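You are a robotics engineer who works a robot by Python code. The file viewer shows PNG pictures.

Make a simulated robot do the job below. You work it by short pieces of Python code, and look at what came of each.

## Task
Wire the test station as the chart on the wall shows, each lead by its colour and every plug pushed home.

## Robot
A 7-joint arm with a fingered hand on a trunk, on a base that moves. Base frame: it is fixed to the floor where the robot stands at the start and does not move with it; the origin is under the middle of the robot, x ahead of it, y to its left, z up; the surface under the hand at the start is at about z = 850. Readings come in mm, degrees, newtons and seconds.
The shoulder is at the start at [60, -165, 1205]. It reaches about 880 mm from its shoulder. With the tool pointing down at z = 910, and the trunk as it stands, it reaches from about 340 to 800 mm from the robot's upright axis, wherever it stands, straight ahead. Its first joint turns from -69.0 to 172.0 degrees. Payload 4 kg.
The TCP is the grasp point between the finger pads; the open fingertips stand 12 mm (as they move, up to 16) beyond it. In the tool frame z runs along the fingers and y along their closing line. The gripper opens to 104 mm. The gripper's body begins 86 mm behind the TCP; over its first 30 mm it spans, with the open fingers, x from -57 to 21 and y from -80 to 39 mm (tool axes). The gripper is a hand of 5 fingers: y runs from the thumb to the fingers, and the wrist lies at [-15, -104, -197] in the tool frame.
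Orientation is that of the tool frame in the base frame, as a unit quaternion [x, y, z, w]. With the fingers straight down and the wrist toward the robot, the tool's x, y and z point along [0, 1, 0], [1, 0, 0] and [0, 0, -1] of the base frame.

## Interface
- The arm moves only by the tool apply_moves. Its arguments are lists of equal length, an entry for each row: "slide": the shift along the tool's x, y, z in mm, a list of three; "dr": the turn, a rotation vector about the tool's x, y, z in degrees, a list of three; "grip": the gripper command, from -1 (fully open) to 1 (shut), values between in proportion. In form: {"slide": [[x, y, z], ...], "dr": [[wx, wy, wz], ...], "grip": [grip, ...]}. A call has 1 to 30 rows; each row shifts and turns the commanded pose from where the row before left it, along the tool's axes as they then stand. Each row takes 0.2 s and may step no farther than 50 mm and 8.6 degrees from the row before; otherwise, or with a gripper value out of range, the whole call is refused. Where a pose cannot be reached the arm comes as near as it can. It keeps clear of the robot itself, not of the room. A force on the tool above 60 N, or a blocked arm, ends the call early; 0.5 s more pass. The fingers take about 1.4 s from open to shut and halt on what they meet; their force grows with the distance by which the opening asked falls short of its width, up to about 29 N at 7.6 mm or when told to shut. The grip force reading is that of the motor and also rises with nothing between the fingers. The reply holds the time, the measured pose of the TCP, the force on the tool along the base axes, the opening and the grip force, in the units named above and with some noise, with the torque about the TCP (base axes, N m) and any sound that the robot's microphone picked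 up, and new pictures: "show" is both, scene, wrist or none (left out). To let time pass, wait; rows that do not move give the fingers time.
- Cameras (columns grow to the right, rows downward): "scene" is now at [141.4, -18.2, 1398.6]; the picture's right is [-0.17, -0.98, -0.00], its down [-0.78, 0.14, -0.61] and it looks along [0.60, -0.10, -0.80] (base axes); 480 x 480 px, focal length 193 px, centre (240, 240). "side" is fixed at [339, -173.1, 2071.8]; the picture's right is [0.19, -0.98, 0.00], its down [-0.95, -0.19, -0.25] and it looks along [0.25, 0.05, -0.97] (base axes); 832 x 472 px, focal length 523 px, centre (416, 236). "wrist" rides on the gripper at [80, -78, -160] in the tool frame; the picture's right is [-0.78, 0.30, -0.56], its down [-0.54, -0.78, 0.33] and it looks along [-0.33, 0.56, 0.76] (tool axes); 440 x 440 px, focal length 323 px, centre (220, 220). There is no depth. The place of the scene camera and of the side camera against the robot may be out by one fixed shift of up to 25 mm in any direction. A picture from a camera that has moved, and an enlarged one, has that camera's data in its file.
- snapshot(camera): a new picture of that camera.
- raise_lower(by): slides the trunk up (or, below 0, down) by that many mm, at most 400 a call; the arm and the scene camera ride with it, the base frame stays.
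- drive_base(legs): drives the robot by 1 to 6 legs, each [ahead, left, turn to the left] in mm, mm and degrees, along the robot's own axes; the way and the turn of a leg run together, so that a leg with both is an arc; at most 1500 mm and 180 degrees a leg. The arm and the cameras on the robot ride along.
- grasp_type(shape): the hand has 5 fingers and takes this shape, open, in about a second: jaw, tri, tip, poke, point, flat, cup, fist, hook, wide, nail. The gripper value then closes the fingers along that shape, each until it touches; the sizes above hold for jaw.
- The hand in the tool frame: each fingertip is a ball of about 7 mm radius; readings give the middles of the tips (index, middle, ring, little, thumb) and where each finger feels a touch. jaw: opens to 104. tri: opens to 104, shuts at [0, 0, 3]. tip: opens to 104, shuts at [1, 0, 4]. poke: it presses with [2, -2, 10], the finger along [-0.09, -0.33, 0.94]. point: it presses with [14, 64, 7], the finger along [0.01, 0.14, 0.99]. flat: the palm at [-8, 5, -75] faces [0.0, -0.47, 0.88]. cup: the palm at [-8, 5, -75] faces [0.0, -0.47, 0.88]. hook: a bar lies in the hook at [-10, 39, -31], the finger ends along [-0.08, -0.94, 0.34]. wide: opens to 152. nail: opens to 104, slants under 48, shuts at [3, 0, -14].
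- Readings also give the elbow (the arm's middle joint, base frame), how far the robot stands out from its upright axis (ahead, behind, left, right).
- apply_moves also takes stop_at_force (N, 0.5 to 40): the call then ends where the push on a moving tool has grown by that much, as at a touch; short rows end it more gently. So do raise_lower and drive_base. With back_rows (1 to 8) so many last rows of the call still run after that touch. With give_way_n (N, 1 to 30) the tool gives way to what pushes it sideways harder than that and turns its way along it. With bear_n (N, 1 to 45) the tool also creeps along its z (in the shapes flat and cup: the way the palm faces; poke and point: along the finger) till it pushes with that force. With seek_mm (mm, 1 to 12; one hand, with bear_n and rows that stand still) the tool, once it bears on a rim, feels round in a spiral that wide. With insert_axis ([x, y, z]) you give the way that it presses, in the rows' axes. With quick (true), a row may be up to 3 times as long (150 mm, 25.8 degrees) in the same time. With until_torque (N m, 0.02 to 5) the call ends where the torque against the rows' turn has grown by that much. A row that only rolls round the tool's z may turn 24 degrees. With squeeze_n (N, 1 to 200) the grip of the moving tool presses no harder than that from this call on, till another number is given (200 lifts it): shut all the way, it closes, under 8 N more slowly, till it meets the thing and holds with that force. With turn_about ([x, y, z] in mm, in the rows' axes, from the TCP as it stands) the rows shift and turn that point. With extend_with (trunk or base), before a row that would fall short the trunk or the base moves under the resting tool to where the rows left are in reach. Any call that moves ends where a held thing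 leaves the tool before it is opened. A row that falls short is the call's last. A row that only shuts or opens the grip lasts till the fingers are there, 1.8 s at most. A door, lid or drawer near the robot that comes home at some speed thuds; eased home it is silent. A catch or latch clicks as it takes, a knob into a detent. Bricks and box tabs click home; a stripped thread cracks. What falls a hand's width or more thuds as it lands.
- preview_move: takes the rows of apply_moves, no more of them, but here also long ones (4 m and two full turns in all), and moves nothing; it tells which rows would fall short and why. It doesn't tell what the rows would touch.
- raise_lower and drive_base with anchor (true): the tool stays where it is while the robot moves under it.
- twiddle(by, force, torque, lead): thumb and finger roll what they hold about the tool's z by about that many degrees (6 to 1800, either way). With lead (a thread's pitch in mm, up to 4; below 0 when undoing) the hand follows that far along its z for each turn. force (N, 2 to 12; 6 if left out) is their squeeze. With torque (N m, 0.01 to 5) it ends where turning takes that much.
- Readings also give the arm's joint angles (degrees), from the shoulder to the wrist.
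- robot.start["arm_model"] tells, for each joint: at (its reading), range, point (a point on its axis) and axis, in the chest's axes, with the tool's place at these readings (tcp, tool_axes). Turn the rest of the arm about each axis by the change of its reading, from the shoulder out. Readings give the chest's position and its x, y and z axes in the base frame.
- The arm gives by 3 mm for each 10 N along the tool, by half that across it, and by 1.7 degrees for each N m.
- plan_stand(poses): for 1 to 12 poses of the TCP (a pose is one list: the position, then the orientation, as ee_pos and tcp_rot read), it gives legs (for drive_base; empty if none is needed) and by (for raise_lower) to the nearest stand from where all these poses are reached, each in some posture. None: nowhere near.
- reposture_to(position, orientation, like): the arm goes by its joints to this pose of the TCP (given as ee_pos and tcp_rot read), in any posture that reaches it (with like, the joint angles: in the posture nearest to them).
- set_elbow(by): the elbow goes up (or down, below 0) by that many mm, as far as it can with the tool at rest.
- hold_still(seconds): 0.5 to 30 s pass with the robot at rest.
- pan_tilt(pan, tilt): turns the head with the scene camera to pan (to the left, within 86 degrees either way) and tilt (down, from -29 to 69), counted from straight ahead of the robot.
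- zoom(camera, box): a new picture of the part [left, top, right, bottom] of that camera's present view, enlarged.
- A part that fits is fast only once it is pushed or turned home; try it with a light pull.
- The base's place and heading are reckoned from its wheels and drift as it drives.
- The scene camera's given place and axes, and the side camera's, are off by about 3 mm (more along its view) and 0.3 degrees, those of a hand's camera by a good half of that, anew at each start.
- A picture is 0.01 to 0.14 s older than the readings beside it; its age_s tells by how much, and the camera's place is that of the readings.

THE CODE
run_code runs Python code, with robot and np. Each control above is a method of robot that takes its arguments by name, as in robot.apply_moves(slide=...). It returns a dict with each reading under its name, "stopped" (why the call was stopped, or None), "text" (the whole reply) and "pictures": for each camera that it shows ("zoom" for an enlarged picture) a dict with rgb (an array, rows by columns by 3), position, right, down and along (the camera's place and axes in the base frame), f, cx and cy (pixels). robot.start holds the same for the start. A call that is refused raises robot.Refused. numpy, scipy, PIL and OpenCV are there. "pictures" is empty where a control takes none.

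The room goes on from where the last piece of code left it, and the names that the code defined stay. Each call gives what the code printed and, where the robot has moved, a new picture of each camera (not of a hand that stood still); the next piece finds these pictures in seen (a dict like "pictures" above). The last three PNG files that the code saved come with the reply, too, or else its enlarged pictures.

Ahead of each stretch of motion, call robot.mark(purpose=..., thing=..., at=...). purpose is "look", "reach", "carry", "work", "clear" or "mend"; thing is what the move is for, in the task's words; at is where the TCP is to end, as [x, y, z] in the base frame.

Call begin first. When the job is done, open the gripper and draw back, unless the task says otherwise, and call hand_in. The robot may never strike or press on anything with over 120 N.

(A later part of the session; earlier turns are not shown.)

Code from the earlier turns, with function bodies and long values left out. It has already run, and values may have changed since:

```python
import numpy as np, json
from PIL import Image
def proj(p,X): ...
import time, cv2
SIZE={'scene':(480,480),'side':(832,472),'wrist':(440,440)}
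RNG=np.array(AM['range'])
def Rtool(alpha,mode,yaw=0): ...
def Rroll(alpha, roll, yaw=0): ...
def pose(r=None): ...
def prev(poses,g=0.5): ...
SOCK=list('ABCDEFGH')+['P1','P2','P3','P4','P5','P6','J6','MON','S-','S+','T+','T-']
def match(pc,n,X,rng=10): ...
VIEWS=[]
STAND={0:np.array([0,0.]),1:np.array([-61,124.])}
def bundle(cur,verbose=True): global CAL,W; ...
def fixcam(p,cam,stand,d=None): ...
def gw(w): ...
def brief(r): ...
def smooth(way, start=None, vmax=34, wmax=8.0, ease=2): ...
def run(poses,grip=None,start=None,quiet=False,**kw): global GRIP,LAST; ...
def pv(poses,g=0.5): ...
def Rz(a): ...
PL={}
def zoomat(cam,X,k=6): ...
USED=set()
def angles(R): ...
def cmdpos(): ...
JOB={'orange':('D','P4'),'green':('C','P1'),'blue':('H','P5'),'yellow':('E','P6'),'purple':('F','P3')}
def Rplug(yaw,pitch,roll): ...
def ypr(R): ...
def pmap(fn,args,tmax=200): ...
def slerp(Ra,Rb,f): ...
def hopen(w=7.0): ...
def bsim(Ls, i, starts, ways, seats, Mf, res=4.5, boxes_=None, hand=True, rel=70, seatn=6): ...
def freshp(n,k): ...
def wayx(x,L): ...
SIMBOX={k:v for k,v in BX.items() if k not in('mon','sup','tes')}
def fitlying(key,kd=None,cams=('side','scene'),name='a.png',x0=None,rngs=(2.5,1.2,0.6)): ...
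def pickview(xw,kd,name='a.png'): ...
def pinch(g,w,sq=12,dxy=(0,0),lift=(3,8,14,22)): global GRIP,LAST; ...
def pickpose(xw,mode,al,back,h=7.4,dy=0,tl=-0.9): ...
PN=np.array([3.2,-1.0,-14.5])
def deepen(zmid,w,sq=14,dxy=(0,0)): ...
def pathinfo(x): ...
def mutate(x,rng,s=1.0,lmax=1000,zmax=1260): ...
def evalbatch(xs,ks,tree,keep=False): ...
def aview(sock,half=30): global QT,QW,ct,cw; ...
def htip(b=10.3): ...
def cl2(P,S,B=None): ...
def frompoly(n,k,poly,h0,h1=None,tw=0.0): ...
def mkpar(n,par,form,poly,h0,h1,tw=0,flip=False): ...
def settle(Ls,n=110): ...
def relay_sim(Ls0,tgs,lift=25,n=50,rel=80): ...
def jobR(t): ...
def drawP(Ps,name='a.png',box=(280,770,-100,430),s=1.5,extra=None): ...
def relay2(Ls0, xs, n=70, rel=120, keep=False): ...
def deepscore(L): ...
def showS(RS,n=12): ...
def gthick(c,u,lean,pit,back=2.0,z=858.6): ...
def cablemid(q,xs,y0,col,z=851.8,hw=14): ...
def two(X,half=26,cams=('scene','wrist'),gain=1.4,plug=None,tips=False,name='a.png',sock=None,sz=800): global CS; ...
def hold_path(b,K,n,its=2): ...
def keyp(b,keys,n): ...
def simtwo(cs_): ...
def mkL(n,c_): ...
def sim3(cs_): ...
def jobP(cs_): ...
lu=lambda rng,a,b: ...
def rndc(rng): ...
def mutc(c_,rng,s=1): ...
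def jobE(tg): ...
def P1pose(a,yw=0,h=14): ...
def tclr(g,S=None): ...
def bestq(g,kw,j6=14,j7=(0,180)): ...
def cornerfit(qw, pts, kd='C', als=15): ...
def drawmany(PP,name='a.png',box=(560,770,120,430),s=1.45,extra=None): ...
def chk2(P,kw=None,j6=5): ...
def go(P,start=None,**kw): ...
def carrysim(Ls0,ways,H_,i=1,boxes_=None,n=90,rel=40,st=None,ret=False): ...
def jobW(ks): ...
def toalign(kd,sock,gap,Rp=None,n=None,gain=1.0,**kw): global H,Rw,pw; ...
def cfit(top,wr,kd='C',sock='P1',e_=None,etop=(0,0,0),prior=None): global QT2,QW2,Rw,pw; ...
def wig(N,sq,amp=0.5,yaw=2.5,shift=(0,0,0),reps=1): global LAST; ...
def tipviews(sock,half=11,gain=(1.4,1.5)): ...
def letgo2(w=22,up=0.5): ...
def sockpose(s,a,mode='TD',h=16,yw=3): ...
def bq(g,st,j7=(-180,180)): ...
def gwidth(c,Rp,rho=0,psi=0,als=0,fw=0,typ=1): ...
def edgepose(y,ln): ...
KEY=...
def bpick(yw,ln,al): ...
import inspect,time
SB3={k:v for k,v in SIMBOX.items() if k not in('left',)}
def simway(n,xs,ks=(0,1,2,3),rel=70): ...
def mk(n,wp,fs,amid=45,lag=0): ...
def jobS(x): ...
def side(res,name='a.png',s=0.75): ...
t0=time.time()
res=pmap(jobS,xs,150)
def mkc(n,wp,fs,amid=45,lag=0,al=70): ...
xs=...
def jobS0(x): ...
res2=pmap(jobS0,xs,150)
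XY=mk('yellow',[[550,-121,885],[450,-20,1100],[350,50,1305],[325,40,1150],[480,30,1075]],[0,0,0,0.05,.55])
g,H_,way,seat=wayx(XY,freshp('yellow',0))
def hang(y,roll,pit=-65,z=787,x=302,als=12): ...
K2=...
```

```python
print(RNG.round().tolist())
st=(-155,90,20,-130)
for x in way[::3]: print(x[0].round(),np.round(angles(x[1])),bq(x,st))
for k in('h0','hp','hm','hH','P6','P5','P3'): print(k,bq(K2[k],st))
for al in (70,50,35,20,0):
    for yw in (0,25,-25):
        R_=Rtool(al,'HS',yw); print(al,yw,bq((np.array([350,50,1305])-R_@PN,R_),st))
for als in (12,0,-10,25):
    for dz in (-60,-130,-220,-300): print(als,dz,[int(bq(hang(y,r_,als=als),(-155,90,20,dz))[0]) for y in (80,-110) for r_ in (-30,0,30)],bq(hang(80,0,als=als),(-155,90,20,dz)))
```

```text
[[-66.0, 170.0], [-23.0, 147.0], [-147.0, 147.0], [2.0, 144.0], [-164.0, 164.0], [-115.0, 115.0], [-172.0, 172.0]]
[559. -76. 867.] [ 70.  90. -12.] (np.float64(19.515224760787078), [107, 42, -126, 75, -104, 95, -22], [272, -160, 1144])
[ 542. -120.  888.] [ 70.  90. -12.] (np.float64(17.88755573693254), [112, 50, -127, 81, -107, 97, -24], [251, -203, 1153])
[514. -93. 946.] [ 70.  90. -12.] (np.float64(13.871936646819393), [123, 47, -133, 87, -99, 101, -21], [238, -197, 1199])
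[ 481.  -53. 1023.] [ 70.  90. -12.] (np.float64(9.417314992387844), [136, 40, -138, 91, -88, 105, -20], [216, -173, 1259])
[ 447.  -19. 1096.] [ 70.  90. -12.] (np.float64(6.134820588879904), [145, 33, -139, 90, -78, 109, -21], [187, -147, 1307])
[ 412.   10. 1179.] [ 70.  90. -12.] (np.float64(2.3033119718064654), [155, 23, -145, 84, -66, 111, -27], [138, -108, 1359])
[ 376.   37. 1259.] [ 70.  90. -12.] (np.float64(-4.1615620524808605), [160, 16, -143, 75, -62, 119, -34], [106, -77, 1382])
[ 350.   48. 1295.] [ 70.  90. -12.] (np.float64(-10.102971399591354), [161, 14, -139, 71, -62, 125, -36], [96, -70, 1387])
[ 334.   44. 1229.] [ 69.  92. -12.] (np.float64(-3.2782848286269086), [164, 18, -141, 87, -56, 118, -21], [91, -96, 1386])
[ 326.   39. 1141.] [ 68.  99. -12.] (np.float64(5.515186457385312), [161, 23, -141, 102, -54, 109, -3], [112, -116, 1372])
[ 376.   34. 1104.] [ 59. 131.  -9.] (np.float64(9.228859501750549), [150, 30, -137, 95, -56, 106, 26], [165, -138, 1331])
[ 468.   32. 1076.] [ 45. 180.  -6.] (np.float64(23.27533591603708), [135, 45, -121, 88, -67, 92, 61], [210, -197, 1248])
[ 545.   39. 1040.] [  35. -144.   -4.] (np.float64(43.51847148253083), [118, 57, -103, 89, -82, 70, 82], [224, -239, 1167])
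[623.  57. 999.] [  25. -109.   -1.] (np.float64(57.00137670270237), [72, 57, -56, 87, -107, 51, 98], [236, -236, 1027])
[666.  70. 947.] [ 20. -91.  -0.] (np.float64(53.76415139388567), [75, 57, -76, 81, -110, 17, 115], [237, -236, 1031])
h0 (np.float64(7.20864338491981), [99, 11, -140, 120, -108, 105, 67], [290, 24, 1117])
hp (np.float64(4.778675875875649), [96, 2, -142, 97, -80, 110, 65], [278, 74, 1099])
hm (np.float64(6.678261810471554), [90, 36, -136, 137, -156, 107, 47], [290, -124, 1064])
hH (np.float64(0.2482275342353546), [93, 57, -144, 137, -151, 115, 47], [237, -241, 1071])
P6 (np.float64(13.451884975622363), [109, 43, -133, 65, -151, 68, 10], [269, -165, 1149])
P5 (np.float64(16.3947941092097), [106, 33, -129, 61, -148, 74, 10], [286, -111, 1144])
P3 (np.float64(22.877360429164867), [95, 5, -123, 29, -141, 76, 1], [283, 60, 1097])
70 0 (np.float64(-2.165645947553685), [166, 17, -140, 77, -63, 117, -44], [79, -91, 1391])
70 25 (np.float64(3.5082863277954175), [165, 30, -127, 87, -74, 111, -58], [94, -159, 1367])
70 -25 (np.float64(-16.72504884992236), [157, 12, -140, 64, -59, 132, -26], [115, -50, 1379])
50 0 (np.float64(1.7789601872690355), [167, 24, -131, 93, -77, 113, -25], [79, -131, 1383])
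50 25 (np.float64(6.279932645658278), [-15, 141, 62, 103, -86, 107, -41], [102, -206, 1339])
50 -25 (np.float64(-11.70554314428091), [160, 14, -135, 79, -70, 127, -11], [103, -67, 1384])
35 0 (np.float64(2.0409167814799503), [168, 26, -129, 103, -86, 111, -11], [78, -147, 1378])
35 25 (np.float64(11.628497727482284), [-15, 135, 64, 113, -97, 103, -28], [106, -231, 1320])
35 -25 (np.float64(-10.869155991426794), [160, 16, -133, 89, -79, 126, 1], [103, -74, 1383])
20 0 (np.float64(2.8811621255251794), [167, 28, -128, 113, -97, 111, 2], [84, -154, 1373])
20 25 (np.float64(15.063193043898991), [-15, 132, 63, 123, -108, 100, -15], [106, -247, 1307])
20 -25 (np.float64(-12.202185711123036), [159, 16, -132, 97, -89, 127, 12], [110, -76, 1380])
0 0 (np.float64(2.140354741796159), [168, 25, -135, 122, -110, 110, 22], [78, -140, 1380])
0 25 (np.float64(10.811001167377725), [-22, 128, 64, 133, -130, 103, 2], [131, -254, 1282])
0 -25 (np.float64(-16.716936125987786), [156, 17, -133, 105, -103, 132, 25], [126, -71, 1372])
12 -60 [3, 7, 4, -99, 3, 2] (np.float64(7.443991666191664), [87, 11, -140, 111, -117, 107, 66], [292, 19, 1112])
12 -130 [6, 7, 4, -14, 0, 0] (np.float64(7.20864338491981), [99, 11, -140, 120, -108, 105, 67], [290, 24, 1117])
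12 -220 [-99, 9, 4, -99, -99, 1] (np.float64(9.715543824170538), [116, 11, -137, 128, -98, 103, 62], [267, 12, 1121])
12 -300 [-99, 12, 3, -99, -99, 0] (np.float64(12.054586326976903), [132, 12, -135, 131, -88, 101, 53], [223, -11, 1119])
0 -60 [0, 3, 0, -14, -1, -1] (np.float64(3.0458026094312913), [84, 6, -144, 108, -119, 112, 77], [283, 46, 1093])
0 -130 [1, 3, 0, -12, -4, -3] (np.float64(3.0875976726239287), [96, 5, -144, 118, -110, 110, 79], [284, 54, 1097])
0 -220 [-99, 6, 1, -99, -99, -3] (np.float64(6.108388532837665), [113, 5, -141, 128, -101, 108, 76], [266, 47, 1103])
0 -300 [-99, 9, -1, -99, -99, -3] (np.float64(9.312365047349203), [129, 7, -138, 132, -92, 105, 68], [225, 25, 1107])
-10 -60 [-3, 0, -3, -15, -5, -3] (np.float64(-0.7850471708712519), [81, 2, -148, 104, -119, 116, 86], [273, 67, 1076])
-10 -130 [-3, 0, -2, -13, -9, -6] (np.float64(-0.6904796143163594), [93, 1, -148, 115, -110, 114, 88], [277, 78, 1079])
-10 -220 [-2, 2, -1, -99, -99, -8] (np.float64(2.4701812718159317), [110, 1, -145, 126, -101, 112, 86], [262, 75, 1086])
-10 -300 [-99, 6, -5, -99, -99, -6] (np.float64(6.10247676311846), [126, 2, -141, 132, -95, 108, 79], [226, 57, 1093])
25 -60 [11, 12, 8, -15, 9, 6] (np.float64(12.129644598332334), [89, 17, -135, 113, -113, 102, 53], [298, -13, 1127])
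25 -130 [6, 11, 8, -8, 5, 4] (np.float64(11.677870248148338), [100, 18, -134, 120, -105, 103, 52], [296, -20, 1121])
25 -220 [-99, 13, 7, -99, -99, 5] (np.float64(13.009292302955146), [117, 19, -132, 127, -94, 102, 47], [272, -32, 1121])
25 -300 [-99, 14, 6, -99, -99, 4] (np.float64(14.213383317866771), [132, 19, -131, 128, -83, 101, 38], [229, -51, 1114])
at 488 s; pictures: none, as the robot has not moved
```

```python
def hang(y,roll,pit=-65,z=787,x=302,als=12,typ=1): return gwidth(np.array([x,y,z*1.]),Rplug(-180,pit,roll),0,0,als,0,typ=typ)
XY=mk('yellow',[[550,-121,885],[450,-20,1100],[350,50,1305],[325,40,1150],[480,30,1075]],[0,0.2,0.42,0.5,.75],amid=35)
g,H_,way,seat=wayx(XY,freshp('yellow',0))
K2=dict(pY=KEY['pY'],pP=KEY['pP'],pB=KEY['pB'],E=KEY['E'],F=KEY['F'],H=KEY['H'],h0=hang(80,0),hp=hang(80,30),hm=hang(80,-30),h45=hang(80,0,-45,820),hF=hang(10,0),hH=hang(-110,0),P3=sockpose('P3',15),P5=sockpose('P5',15),P6=sockpose('P6',15))
print([np.round(angles(K2[k][1])) for k in('h0','hp','hm','h45')])
print(list(K2))
for st in [(-61,124,20,-165),(-61,124,20,-60),(-61,124,20,30),(-140,60,20,-100),(-155,90,20,-100),(-155,90,20,-20),(-155,90,20,-160),(-200,90,20,-60),(-160,160,10,-60),(-140,100,0,-60),(-180,40,30,-60),(-140,0,30,-60),(-140,0,10,-60)]:
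    m=[int(bq(x,st)[0]) for x in way[::3]]
    print(st,[int(bq(v,st)[0]) for v in K2.values()],'way',m)
st=(-155,90,20,-60)
for k in K2: print(k,bq(K2[k],st))
for x in way[::3]: print(x[0].round(),np.round(angles(x[1])),bq(x,st))
```

```text
[array([ 37., -85.,   4.]), array([  34., -100.,  -32.]), array([ 32., -70.,  40.]), array([ 57., -82.,   6.])]
['pY', 'pP', 'pB', 'E', 'F', 'H', 'h0', 'hp', 'hm', 'h45', 'hF', 'hH', 'P3', 'P5', 'P6']
(-61, 124, 20, -165) [13, 20, 26, 42, 44, 55, -99, -99, 5, -99, -99, 7, 48, 61, 69] way [15, 21, 16, 10, 6, 2, -3, -2, 6, 16, 17, 20, 23, 32, 38]
(-61, 124, 20, -60) [19, 19, 27, 48, 50, 60, 5, -14, 20, -99, 8, 19, 39, 61, 69] way [19, 17, 19, 16, 13, 10, 6, 7, 15, 6, 3, 10, 18, 31, 38]
(-61, 124, 20, 30) [25, 26, 28, 57, 59, 70, 21, -18, 36, 12, 23, 26, 41, 65, 67] way [24, 22, 17, 16, 17, 15, 13, 14, 9, -99, -99, 6, 18, 35, 43]
(-140, 60, 20, -100) [19, 20, 13, 52, 65, 69, 7, -4, 22, 6, 7, 14, 59, 61, 54] way [19, 18, 13, 11, 11, 10, 8, 7, 13, 21, 23, 28, 36, 44, 39]
(-155, 90, 20, -100) [21, 21, 20, 69, 70, 61, 9, -9, 25, 8, 10, 19, 55, 53, 43] way [21, 19, 15, 12, 10, 9, 8, 6, 11, 19, 24, 31, 39, 52, 51]
(-155, 90, 20, -20) [26, 26, 14, 65, 63, 53, 21, -13, 37, 17, 22, 30, 52, 50, 40] way [25, 24, 18, 15, 13, 13, 14, 12, 17, 17, 17, 26, 37, 45, 55]
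(-155, 90, 20, -160) [18, 17, 21, 66, 67, 64, 2, -3, 18, 4, 3, 13, 54, 52, 42] way [17, 16, 12, 9, 7, 5, 4, 3, 7, 15, 25, 36, 42, 53, 56]
(-200, 90, 20, -60) [26, 27, -99, 53, 51, 39, 21, -12, 38, 20, 22, 30, 30, 26, -99] way [26, 24, 19, 15, 12, 11, 12, 12, 17, 25, 28, 38, 48, 64, 61]
(-160, 160, 10, -60) [27, 28, 16, 58, 54, 36, 19, -99, 38, 18, 22, 34, 42, 30, -99] way [26, 26, 20, 16, 14, 14, 13, 12, 16, 24, 24, 34, 45, 62, 65]
(-140, 100, 0, -60) [25, 26, -99, 48, 54, 45, 20, -8, 36, 19, 20, 27, 31, 34, 19] way [24, 24, 21, 18, 19, 19, 17, 16, 22, 29, 28, 36, 47, 56, 50]
(-180, 40, 30, -60) [23, 23, -99, 67, 67, 60, 15, -8, 31, 13, 15, 22, 50, 52, 45] way [22, 20, 15, 13, 10, 8, 8, 8, 12, 21, 22, 29, 39, 44, 45]
(-140, 0, 30, -60) [19, 20, -99, 37, 54, 66, 5, 0, 25, 9, 10, 14, 38, 69, 65] way [19, 17, 13, 11, 10, 9, 10, 8, 14, 22, 18, 23, 31, 30, 27]
(-140, 0, 10, -60) [22, 22, -99, 47, 58, 64, 1, 2, 32, 14, 17, 17, 34, 52, 49] way [21, 21, 18, 16, 17, 17, 16, 15, 22, 31, 30, 35, 43, 33, 31]
pY (np.float64(24.32086703606467), [95, 40, -122, 71, -109, 91, -17], [284, -146, 1158])
pP (np.float64(23.80292391244933), [95, 48, -123, 69, -110, 90, -19], [267, -191, 1157])
pB (np.float64(18.184873409172553), [78, -5, -91, 34, -137, 85, -34], [253, 114, 1077])
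E (np.float64(69.21099484096872), [48, 47, -46, 71, -92, 19, 75], [220, -205, 996])
F (np.float64(68.07476566539871), [38, 46, -25, 70, -88, 30, 60], [195, -213, 967])
H (np.float64(58.29191452814027), [33, 38, 12, 60, -96, 56, 41], [185, -187, 935])
h0 (np.float64(15.037889396661512), [-22, 4, 11, 129, -136, 53, 79], [-133, -108, 824])
hp (np.float64(-12.176840889626902), [98, 20, -159, 131, -175, 90, -99], [298, -37, 1176])
hm (np.float64(31.418189994292177), [-13, 9, 21, 113, -96, 76, 52], [-74, -120, 816])
h45 (np.float64(12.78201052262716), [-8, 8, 12, 131, -137, 82, 104], [-50, -105, 811])
hF (np.float64(16.144449578179263), [-21, -2, 28, 128, -122, 66, 65], [-140, -78, 822])
hH (np.float64(24.652668577351562), [-18, 3, 48, 119, -106, 79, 55], [-118, -108, 820])
P3 (np.float64(54.27890813652652), [65, 32, -42, 56, -104, 27, 76], [274, -111, 1034])
P5 (np.float64(52.52550833295087), [54, 31, 7, 55, -111, 56, 47], [251, -125, 991])
P6 (np.float64(42.8965870416846), [57, 38, 9, 45, -103, 61, 38], [251, -161, 1016])
[559. -76. 867.] [ 70.  90. -12.] (np.float64(23.49608730087536), [98, 41, -124, 72, -108, 91, -19], [281, -153, 1174])
[ 542. -120.  888.] [ 70.  91. -12.] (np.float64(22.02152374926311), [102, 50, -123, 80, -111, 93, -19], [261, -198, 1184])
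[515. -92. 945.] [ 66. 100. -11.] (np.float64(16.581606946690613), [114, 48, -130, 87, -101, 97, -6], [252, -195, 1233])
[ 482.  -52. 1023.] [ 59. 114. -11.] (np.float64(12.916807351303362), [125, 45, -131, 93, -90, 102, 10], [238, -187, 1280])
[ 450.  -18. 1096.] [ 54. 127. -10.] (np.float64(11.960624728099106), [136, 41, -133, 96, -78, 103, 24], [213, -177, 1330])
[ 416.   12. 1180.] [ 48. 141.  -9.] (np.float64(11.334143869449662), [149, 35, -136, 95, -64, 102, 35], [170, -164, 1385])
[ 381.   40. 1261.] [ 43. 154.  -8.] (np.float64(11.642944433231833), [158, 31, -134, 91, -55, 103, 45], [130, -156, 1419])
[ 356.   51. 1297.] [ 39. 166.  -7.] (np.float64(10.138788206830554), [160, 34, -126, 91, -54, 105, 57], [125, -171, 1415])
[ 340.   48. 1232.] [ 37. 172.  -7.] (np.float64(15.413452054081972), [155, 44, -120, 107, -60, 99, 73], [147, -212, 1376])
[ 332.   42. 1144.] [ 35. 180.  -6.] (np.float64(21.91624448909448), [143, 54, -114, 122, -72, 92, 88], [175, -246, 1315])
[ 382.   37. 1108.] [  31. -162.   -5.] (np.float64(20.562471989513185), [109, 64, -82, 123, -91, 93, 96], [206, -272, 1204])
[ 472.   33. 1080.] [  26. -140.   -3.] (np.float64(28.463638397675936), [63, 61, -38, 116, -111, 86, 94], [212, -264, 1083])
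[ 546.   39. 1042.] [  23. -120.   -2.] (np.float64(38.20767608740127), [43, 48, -15, 106, -124, 76, 89], [206, -218, 988])
[ 623.   57. 1000.] [  21. -101.   -1.] (np.float64(49.37694286582598), [77, 63, -80, 91, -115, 23, 115], [219, -263, 1112])
[666.  70. 947.] [ 20. -90.  -0.] (np.float64(51.88180804970021), [55, 52, -54, 78, -112, 18, 103], [225, -221, 1027])
at 488 s; pictures: none, as the robot has not moved
```

```python
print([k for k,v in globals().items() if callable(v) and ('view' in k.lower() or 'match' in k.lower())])
USED|={'C','D','P1','P2','P4'}
robot.mark(purpose='reach',thing='yellow lead, big plug',at=[556,-74,880])
r=robot.raise_lower(by=125); LAST=r; brief(r)
r=robot.drive_base(legs=[[-100,0,0]]); LAST=r; brief(r); print(r['robot x, y, heading'],r['chest position'])
print([(v['cam'],v['stand'],list(v['obs'])) for v in VIEWS]); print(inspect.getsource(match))
```

```text
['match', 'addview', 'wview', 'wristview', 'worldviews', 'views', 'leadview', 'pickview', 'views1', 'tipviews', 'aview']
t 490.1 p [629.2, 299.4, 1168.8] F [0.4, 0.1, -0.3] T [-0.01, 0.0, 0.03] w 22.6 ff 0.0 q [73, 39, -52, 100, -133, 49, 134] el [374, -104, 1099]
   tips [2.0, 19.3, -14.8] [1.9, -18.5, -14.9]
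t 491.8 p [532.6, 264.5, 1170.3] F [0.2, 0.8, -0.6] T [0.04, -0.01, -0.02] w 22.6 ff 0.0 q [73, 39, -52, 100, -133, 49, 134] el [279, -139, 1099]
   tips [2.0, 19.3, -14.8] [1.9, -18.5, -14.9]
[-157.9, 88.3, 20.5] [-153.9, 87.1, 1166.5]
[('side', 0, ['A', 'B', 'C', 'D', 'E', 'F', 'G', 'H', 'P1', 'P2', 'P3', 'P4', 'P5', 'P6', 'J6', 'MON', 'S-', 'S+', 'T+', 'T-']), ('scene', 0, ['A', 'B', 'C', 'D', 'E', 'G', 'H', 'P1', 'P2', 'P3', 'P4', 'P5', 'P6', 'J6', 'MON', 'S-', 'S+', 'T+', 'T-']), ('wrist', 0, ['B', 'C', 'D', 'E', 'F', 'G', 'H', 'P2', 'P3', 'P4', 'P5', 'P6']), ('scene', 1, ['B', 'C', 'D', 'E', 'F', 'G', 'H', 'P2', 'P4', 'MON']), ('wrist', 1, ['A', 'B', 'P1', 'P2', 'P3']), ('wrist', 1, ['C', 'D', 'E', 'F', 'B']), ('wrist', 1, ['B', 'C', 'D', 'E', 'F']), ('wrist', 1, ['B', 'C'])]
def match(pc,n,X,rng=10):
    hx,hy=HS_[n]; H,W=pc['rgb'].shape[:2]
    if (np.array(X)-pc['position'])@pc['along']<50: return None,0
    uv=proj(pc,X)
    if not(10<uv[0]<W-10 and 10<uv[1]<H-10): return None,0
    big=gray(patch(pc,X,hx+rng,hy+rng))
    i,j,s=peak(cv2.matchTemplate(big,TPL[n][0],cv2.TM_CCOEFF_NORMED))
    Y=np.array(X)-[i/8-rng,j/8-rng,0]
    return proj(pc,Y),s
at 492 s; pictures: scene, wrist, side
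```

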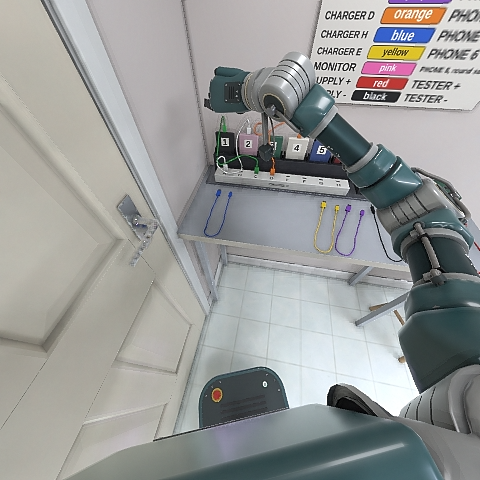

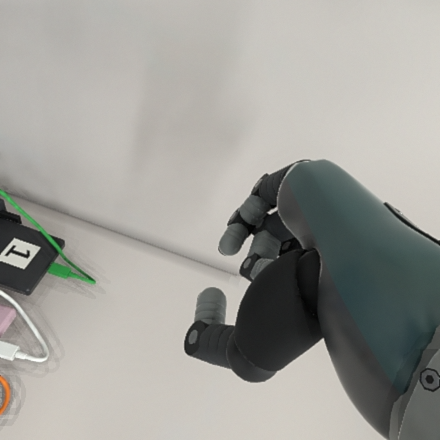

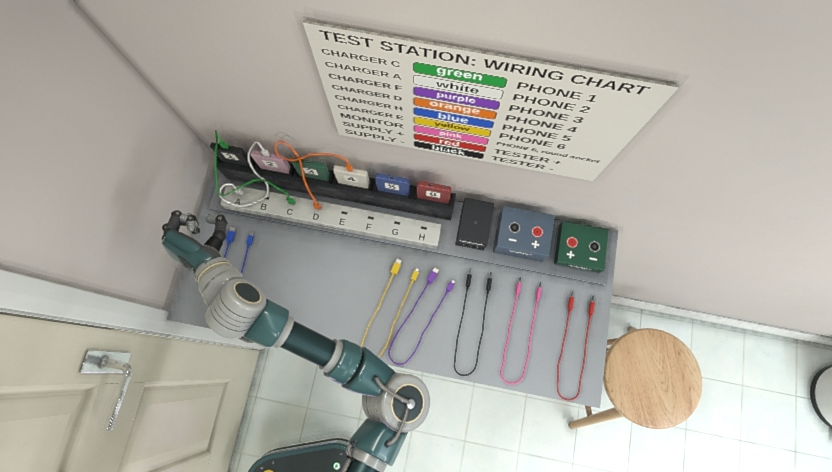

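```python
STAND[2]=np.array([-158.,88.]); CUR=2
CAL['odo']=np.vstack([CAL['odo'],np.zeros(3)]); CAL['sx']=np.vstack([CAL['sx'],CAL['sx'][-1]])
def camview(cam,k=5,thr=0.75,add=True,rng=6):
    s=robot.snapshot(camera=cam)['pictures'][cam]; c=fixcam(s,cam,CUR); obs={}; n_=SIZE[cam][0]
    ref={k_:v for k_,v in s.items() if k_!='rgb'}; ref.update(f=s['f']*4,cx=s['cx']*4,cy=s['cy']*4); sc_={}
    for n in SOCK:
        if n in USED: continue
        d=W[n]-c['position']
        if d@c['along']<60 or -d[2]/np.linalg.norm(d)<0.15: continue
        u,v=proj(c,W[n])
        if not(8<u<n_-8 and 8<v<n_-8): continue
        z=zoomat(cam,W[n],k); uv,sc=match(fixcam(z,cam,CUR),n,W[n],rng); sc_[n]=round(float(sc),2)
        if uv is not None and sc>thr: obs[n]=(uv-[z['cx'],z['cy']])/z['f']*ref['f']+[ref['cx'],ref['cy']]
    if add and obs: VIEWS.append(dict(p=ref,cam=cam,stand=CUR,obs=obs))
    print(sc_); return list(obs)
print(camview('scene',6)); W1=dict(W); bundle(2); print({k:(W[k]-W1[k]).round(1) for k in('A','H','P6')})
gY=pickpose(PL['yellowA'],'HS',70,5)
P=smooth([(np.array([540,120,1080.]),Rroll(40,180,5)),(gY[0]+[-12,6,90],slerp(gY[1],Rroll(60,110,-10),0.4)),(gY[0]+[0,0,45],gY[1])],vmax=36)
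print(len(P),pv(P),chk2(P[::3]),cl2(P,hopen(4),SB3)); r=prev(P[-30:]); print(r['text'][:900])
```

```text
{'B': 0.67, 'E': 0.99, 'F': 0.99, 'G': 0.99, 'H': 0.99, 'P3': 0.43, 'P5': 0.17, 'P6': 0.07, 'J6': 0.15, 'MON': 0.23, 'S-': 0.24, 'S+': 0.03, 'T+': 0.12, 'T-': 0.72}
['E', 'F', 'G', 'H']
cost 8.4 255
g [   0.02  657.62  321.11  894.64   63.11  719.76  331.14 1015.82   92.17 -121.7  -151.75  684.64 -234.93  925.73  691.58 -324.19  920.61  691.57 -464.49
  890.51   52.09]
sd [0.3  2.98 3.23 0.69 0.11 3.   3.23 0.75 0.16 3.24 3.25 3.01 3.27 0.8  3.01 3.31 0.93 3.03 3.39 1.02 0.23]
sh [-5.43  9.31 -6.33]
side [ 2.01 -0.19 -0.12  0.07  0.01 -0.07]
scene [-2.56  1.18 -1.28 -0.2  -0.25  0.24]
wrist [ 1.08  0.97 -5.35  0.01  0.03 -0.07]
odo [ 0.38 -0.05  0.04  0.75  0.09  0.01 -0.   -0.   -0.  ]
sx [ 0.    0.   -0.72 -0.2  -0.28 -0.01]
side {} [ 0.02 -0.   -0.    0.    0.   -0.01]
scene {} [-0.02 -0.01 -0.02  0.01 -0.01  0.01]
wrist {} [-0.07  0.05  0.09 -0.05 -0.01 -0.03]
scene {} [ 0.    0.02  0.01 -0.02 -0.    0.01]
wrist {} [ 0.   -0.03 -0.06  0.03  0.01  0.01]
wrist {} [ 0.14 -0.22  0.14  0.06  0.02 -0.02]
wrist {} [-0.15  0.23 -0.28 -0.03 -0.03  0.01]
wrist {} [ 0.11  0.01  0.03 -0.01  0.02  0.02]
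scene {} [-0.  0. -0. -0.  0.  0.]
{'A': array([ 0.2,  0.5, -0.2]), 'H': array([ 0.7,  0.6, -0.2]), 'P6': array([ 0.8,  0.7, -0.2])}
25 every row is in reach [35, 50, 53, 43, 34, 26, 21, -99, -99] {}
every row is in reach
fingertips at the last pose, as now bent (base frame): [[550.0, -91.0, 902.0], [534.0, -64.0, 930.0], [517.0, -57.0, 931.0], [505.0, -53.0, 934.0], [558.0, -54.0, 903.0]]
at 492 s; pictures: scene, wrist, side, 2241_zoom.png, 2243_zoom.png, 2245_zoom.png
```

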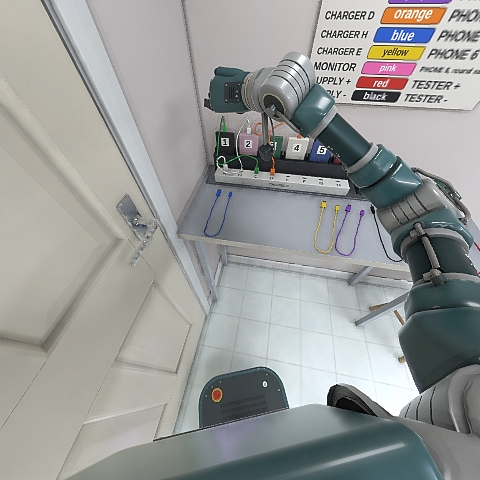

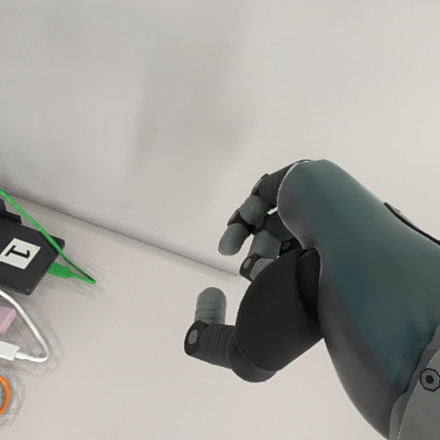

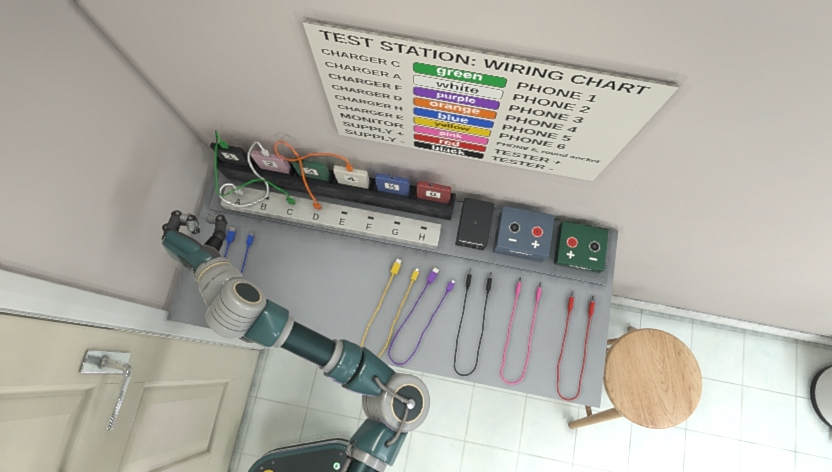

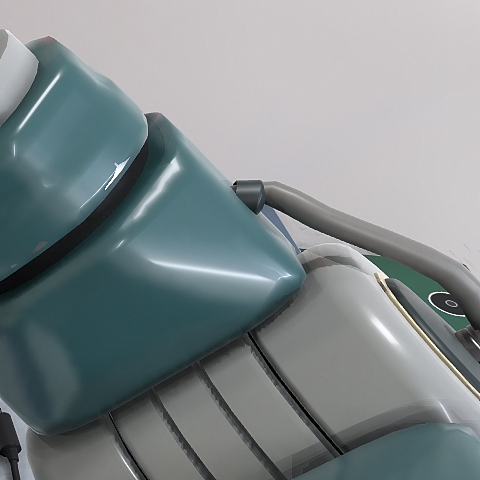

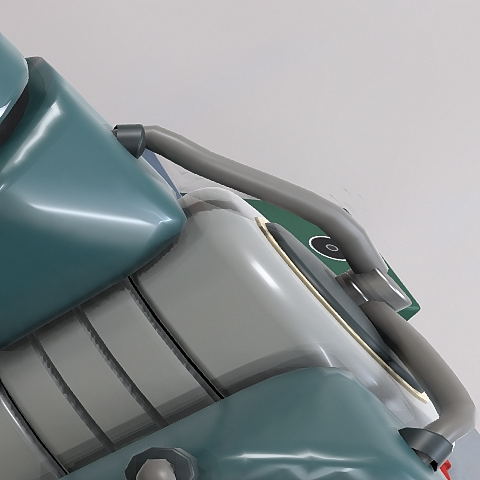

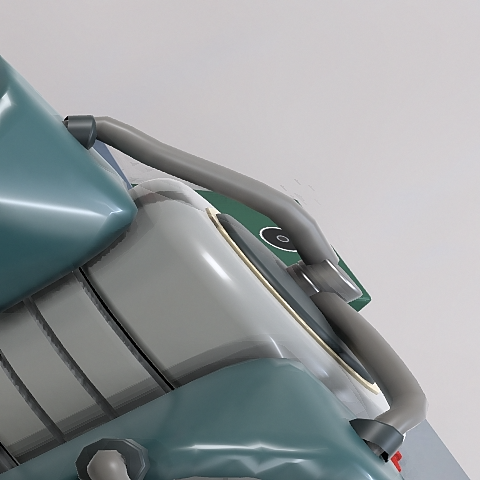

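```python
for k in ('yellowA','yellowC'): PL[k]=fitlying(k,cams=('side','scene'),name=None)
gY=pickpose(PL['yellowA'],'HS',70,5)
P=smooth([(np.array([540,120,1080.]),Rroll(40,180,5)),(gY[0]+[-10,5,85],slerp(gY[1],Rroll(60,110,-10),0.35)),(gY[0]+[0,0,20],gY[1])],vmax=36)
robot.mark(purpose='reach',thing='yellow lead, big plug',at=gY[0].tolist())
r=go(P,grip=gw(25)); print(camview('wrist',4,0.8,rng=4)); bundle(2,verbose=False); print(CAL['odo'].ravel(),W['E']); pickview(PL['yellowA'],'A')
```

```text
yellowA [559.43 -73.   -12.28] was [558.68 -73.5  -12.2 ] fit 0.82
yellowC [ 551.22 -120.49  -12.18] was [ 550.3  -120.9   -12.24] fit 0.75
t 497.9 p [558.8, -73.8, 864.1] F [1.1, 0.2, -0.4] T [0.0, 0.01, 0.01] w 24.1 ff 0.1 q [90, 42, -113, 70, -115, 95, -19] el [279, -152, 1161]
   > joints allow a turn about the tool's z of: [200.0, -140.0]
   tips [2.0, 20.1, -13.7] [1.1, -20.7, -15.4]
   err [2.11 0.06 0.88] [ 0.02 -0.14 -0.03]
{'G': 0.77, 'H': 0.99}
['H']
[ 0.72  0.27  0.07  1.01  0.4   0.04 -0.   -0.   -0.  ] [657.9   69.43 894.64]
at 498 s; pictures: scene, wrist, side, a.png
```

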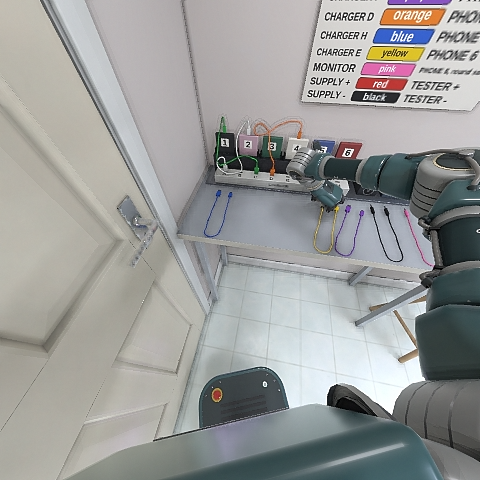

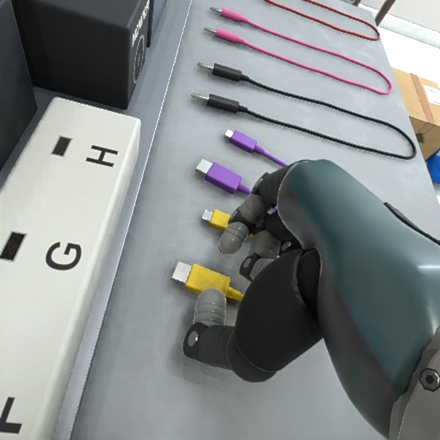

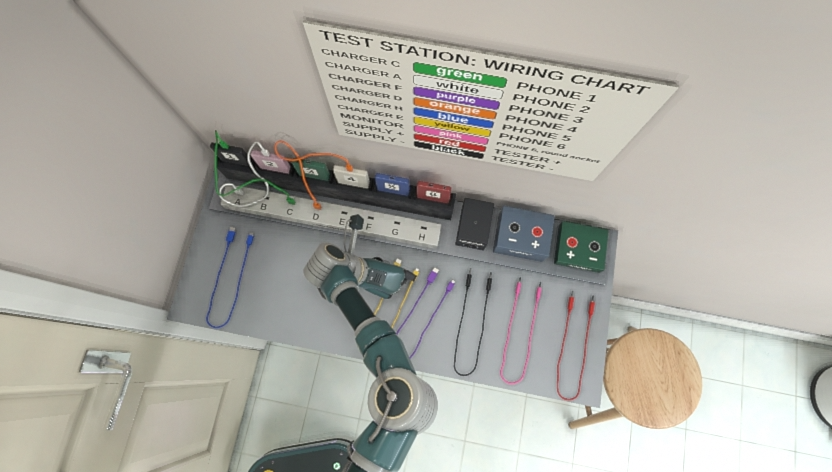

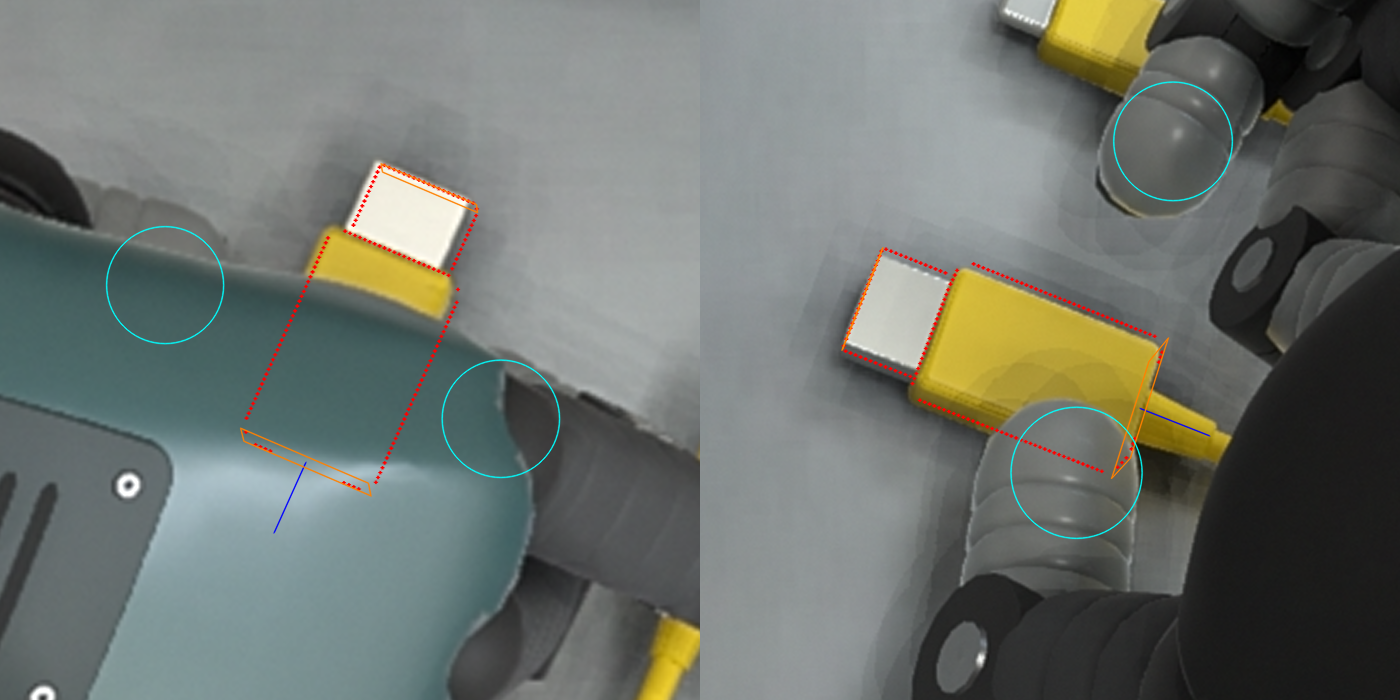

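```python
def onped(xa,xc,h=12.5,fw=1.0):
    # carry the pinched plug from xa onto the lying plug xc
    p,R=pose(); pc=cmdpos(); dyaw=xc[2]-xa[2]; u=Rz(xc[2])[:,0]; d=np.r_[np.array(xc[:2])-xa[:2],0]+u*fw; R2=Rz(dyaw)@R
    P=[(pc+[0,0,3],R),(pc+[0,0,8]+d*0.03,R),(pc+[0,0,h]+d*0.2,slerp(R,R2,.2)),(pc+[0,0,h+2]+d*0.5,slerp(R,R2,.5)),(pc+[0,0,h+2]+d*0.8,slerp(R,R2,.8)),(pc+[0,0,h+1.5]+d*0.97,R2),(pc+[0,0,h+1]+d,R2)]
    return run(P,start=(pc,R))
xa=PL['yellowA']+[0.2,0.6,0]; gY=pickpose(xa,'HS',70,5)
p0,R0=pinch(gY,25,sq=10,lift=None); print('pinch at',p0+R0@PN)
robot.mark(purpose='carry',thing='yellow lead, big plug',at=(np.r_[PL['yellowC'][:2],861]-R0@PN).tolist())
if 14.0<LAST['gripper_width']<17.5 or True:
    r=onped(xa,PL['yellowC']+[0.2,0.6,0]); X=pose()[0]+pose()[1]@PN; print(X); two(X+[0,0,-4],34,cams=('side','wrist'),gain=1.2,tips=True)
```

```text
t 500.1 p [557.4, -72.5, 843.7] F [-0.4, -0.5, 1.4] T [0.04, 0.04, 0.01] w 24.5 ff 0.0 q [88, 42, -113, 69, -116, 94, -18] el [280, -148, 1152]
   > touch: [-, -, -, -, [-2.5, -23.0, -6.4]]
   > joints allow a turn about the tool's z of: [200.0, -140.0]
   > stopped in row 8: the force on the tool changed by as much as was asked; the commanded pose now lies on the row's line, as far along as the tool got
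   tips [2.0, 20.1, -13.7] [3.4, -19.3, -15.3]
   err [0.51 0.76 2.98] [ 0.03 -0.02 -0.03]
t 501.6 p [556.7, -72.7, 842.7] F [-1.1, 0.3, 1.4] T [0.03, -0.01, -0.03] w 13.1 ff 7.4 q [88, 42, -113, 69, -116, 93, -18] el [280, -148, 1152]
   > mean force: [0.15, 0.16, 1.88]
   > touch: [[1.3, 7.6, -11.6], -, -, -, [0.8, -9.8, -11.9]]
   > joints allow a turn about the tool's z of: [200.0, -140.0]
   tips [3.3, 12.7, -13.3] [2.7, -15.4, -16.4]
pinch at [555.05 -71.09 857.4 ]
t 503.4 p [548.9, -120.4, 856.4] F [0.0, -0.7, 0.2] T [0.0, 0.02, 0.01] w 11.2 ff 4.3 q [90, 49, -114, 74, -118, 93, -20] el [267, -191, 1161]
   > touch: [[3.4, 6.7, -12.9], -, -, -, [3.6, -8.8, -13.3]]
   > joints allow a turn about the tool's z of: [200.0, -140.0]
   tips [2.6, 12.3, -13.3] [3.4, -14.8, -14.6]
   err [0.2  0.06 0.5 ] [ 0.1  -0.12 -0.07]
[ 547.22 -118.82  871.1 ]
at 503 s; pictures: scene, wrist, side, a.png
```

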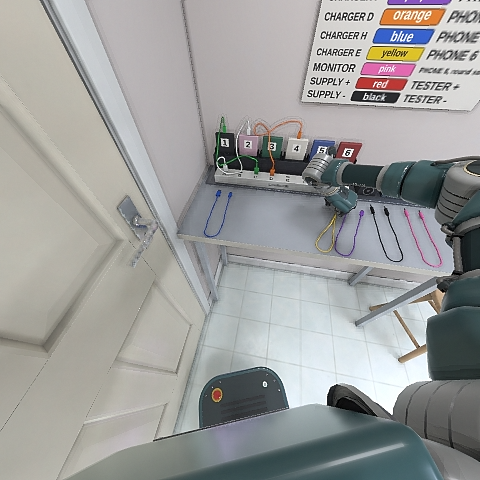

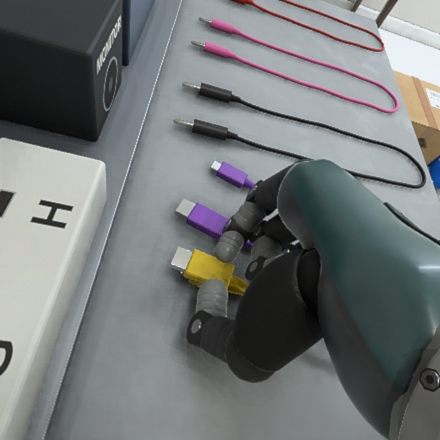

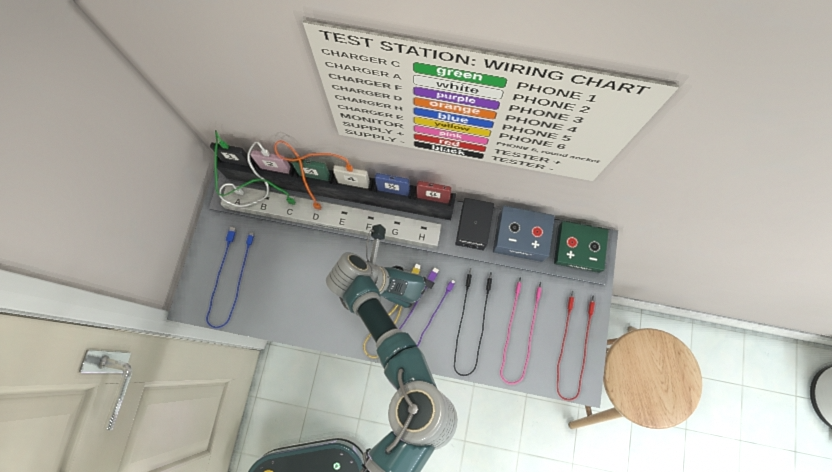

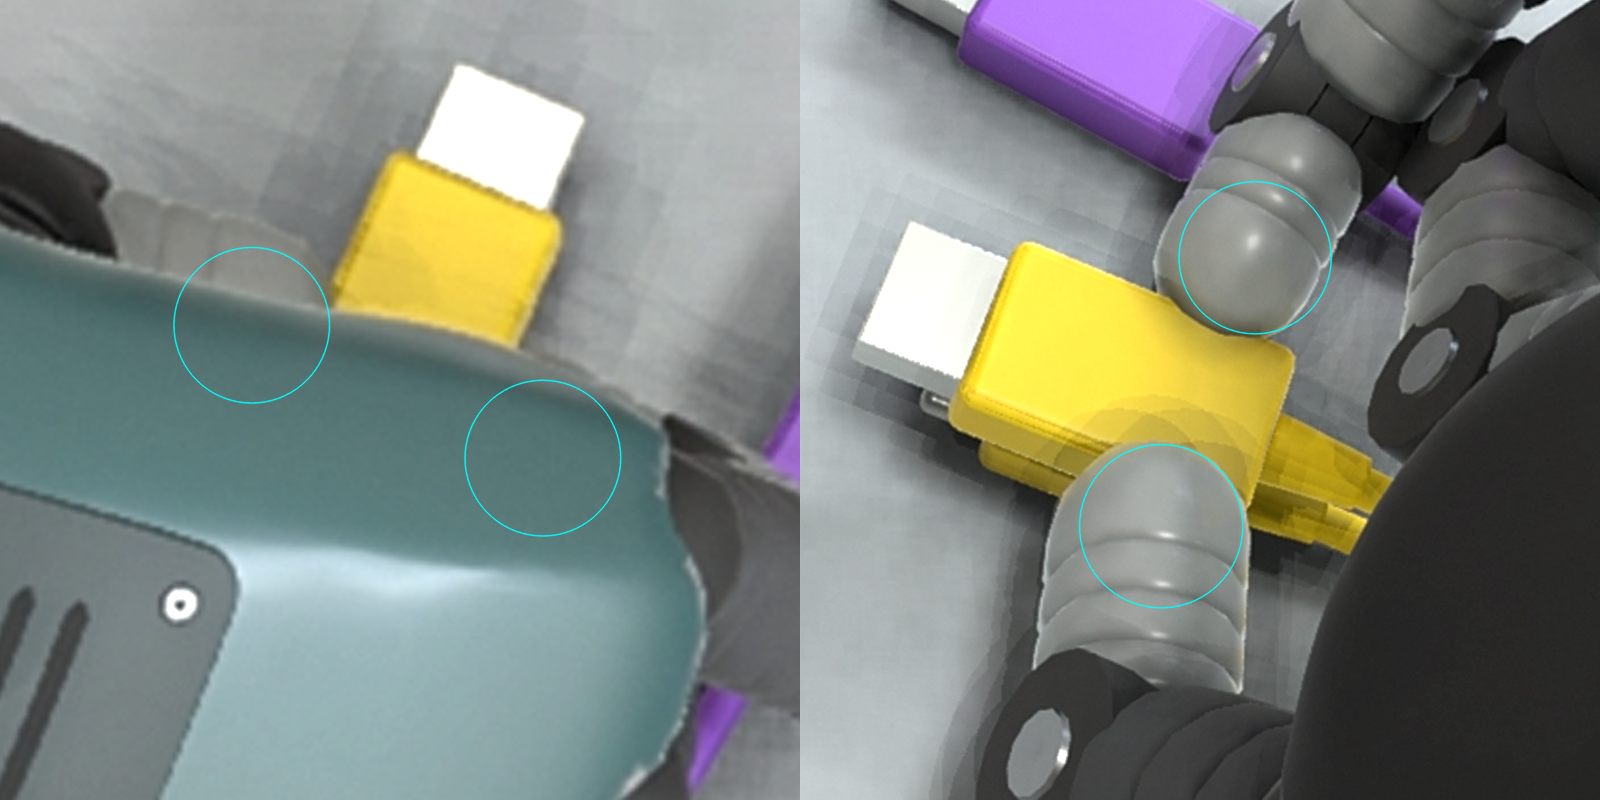

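```python
def setdeep(zmid=861.2,w=18.5,sq=14):
    p,R=pose(); pc=cmdpos(); zb=(p+R@PN)[2]; dn=zb-(zmid+2.6)
    r=run([(pc-[0,0,h],R) for h in (dn*0.4,dn*0.7,dn*0.9,dn+0.8)],start=(pc,R),stop_at_force=1.5); print('balls',pose()[0]+R@PN)
    return deepen(zmid,w,sq)
r=setdeep(); X=pose()[0]+pose()[1]@PN; two(X,34,cams=('side','wrist'),gain=1.2,tips=True)
```

```text
t 504.8 p [549.0, -119.8, 850.2] F [-0.2, -0.9, 1.0] T [0.02, 0.0, 0.01] w 11.4 ff 4.2 q [89, 48, -114, 74, -118, 92, -19] el [266, -187, 1157]
   > touch: [[2.5, 7.1, -12.7], -, -, -, [2.6, -8.8, -14.2]]
   > joints allow a turn about the tool's z of: [200.0, -90.0]
   > stopped in row 4: the force on the tool changed by as much as was asked; the commanded pose now lies on the row's line, as far along as the tool got
   tips [2.6, 12.3, -13.3] [3.4, -14.8, -14.6]
   err [0.29 0.23 2.52] [-0.3   0.15 -0.17]
balls [ 547.32 -118.22  864.9 ]
sink -3.6985988627378674 cmd-meas [-0.42 -0.5  -0.22]
balls at [ 548.03 -118.53  862.59] [0.0, 0.4, -0.6] None
t 507.5 p [548.6, -120.1, 845.4] F [-0.4, -0.1, 0.3] T [-0.01, 0.03, 0.05] w 18.6 ff 0.0 q [89, 48, -114, 74, -118, 92, -19] el [266, -188, 1156]
   > touch: [[-1.9, 34.9, -17.8], -, -, -, -]
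   > joints allow a turn about the tool's z of: [200.0, -90.0]
   tips [3.0, 15.9, -13.0] [1.8, -17.7, -15.1]
balls at [ 546.93 -118.43  860.09]
t 508.7 p [548.5, -120.2, 845.1] F [0.2, 0.1, -0.1] T [-0.02, 0.0, 0.03] w 12.3 ff 13.8 q [89, 48, -114, 74, -118, 92, -19] el [266, -188, 1156]
   > mean force: [0.45, 0.16, 0.32]
   > touch: [[3.1, 8.1, -13.6], -, -, -, [1.9, -8.6, -16.8]]
   > joints allow a turn about the tool's z of: [200.0, -90.0]
   tips [4.0, 12.7, -13.8] [2.9, -13.3, -15.8]
at 509 s; pictures: scene, wrist, side, a.png
```

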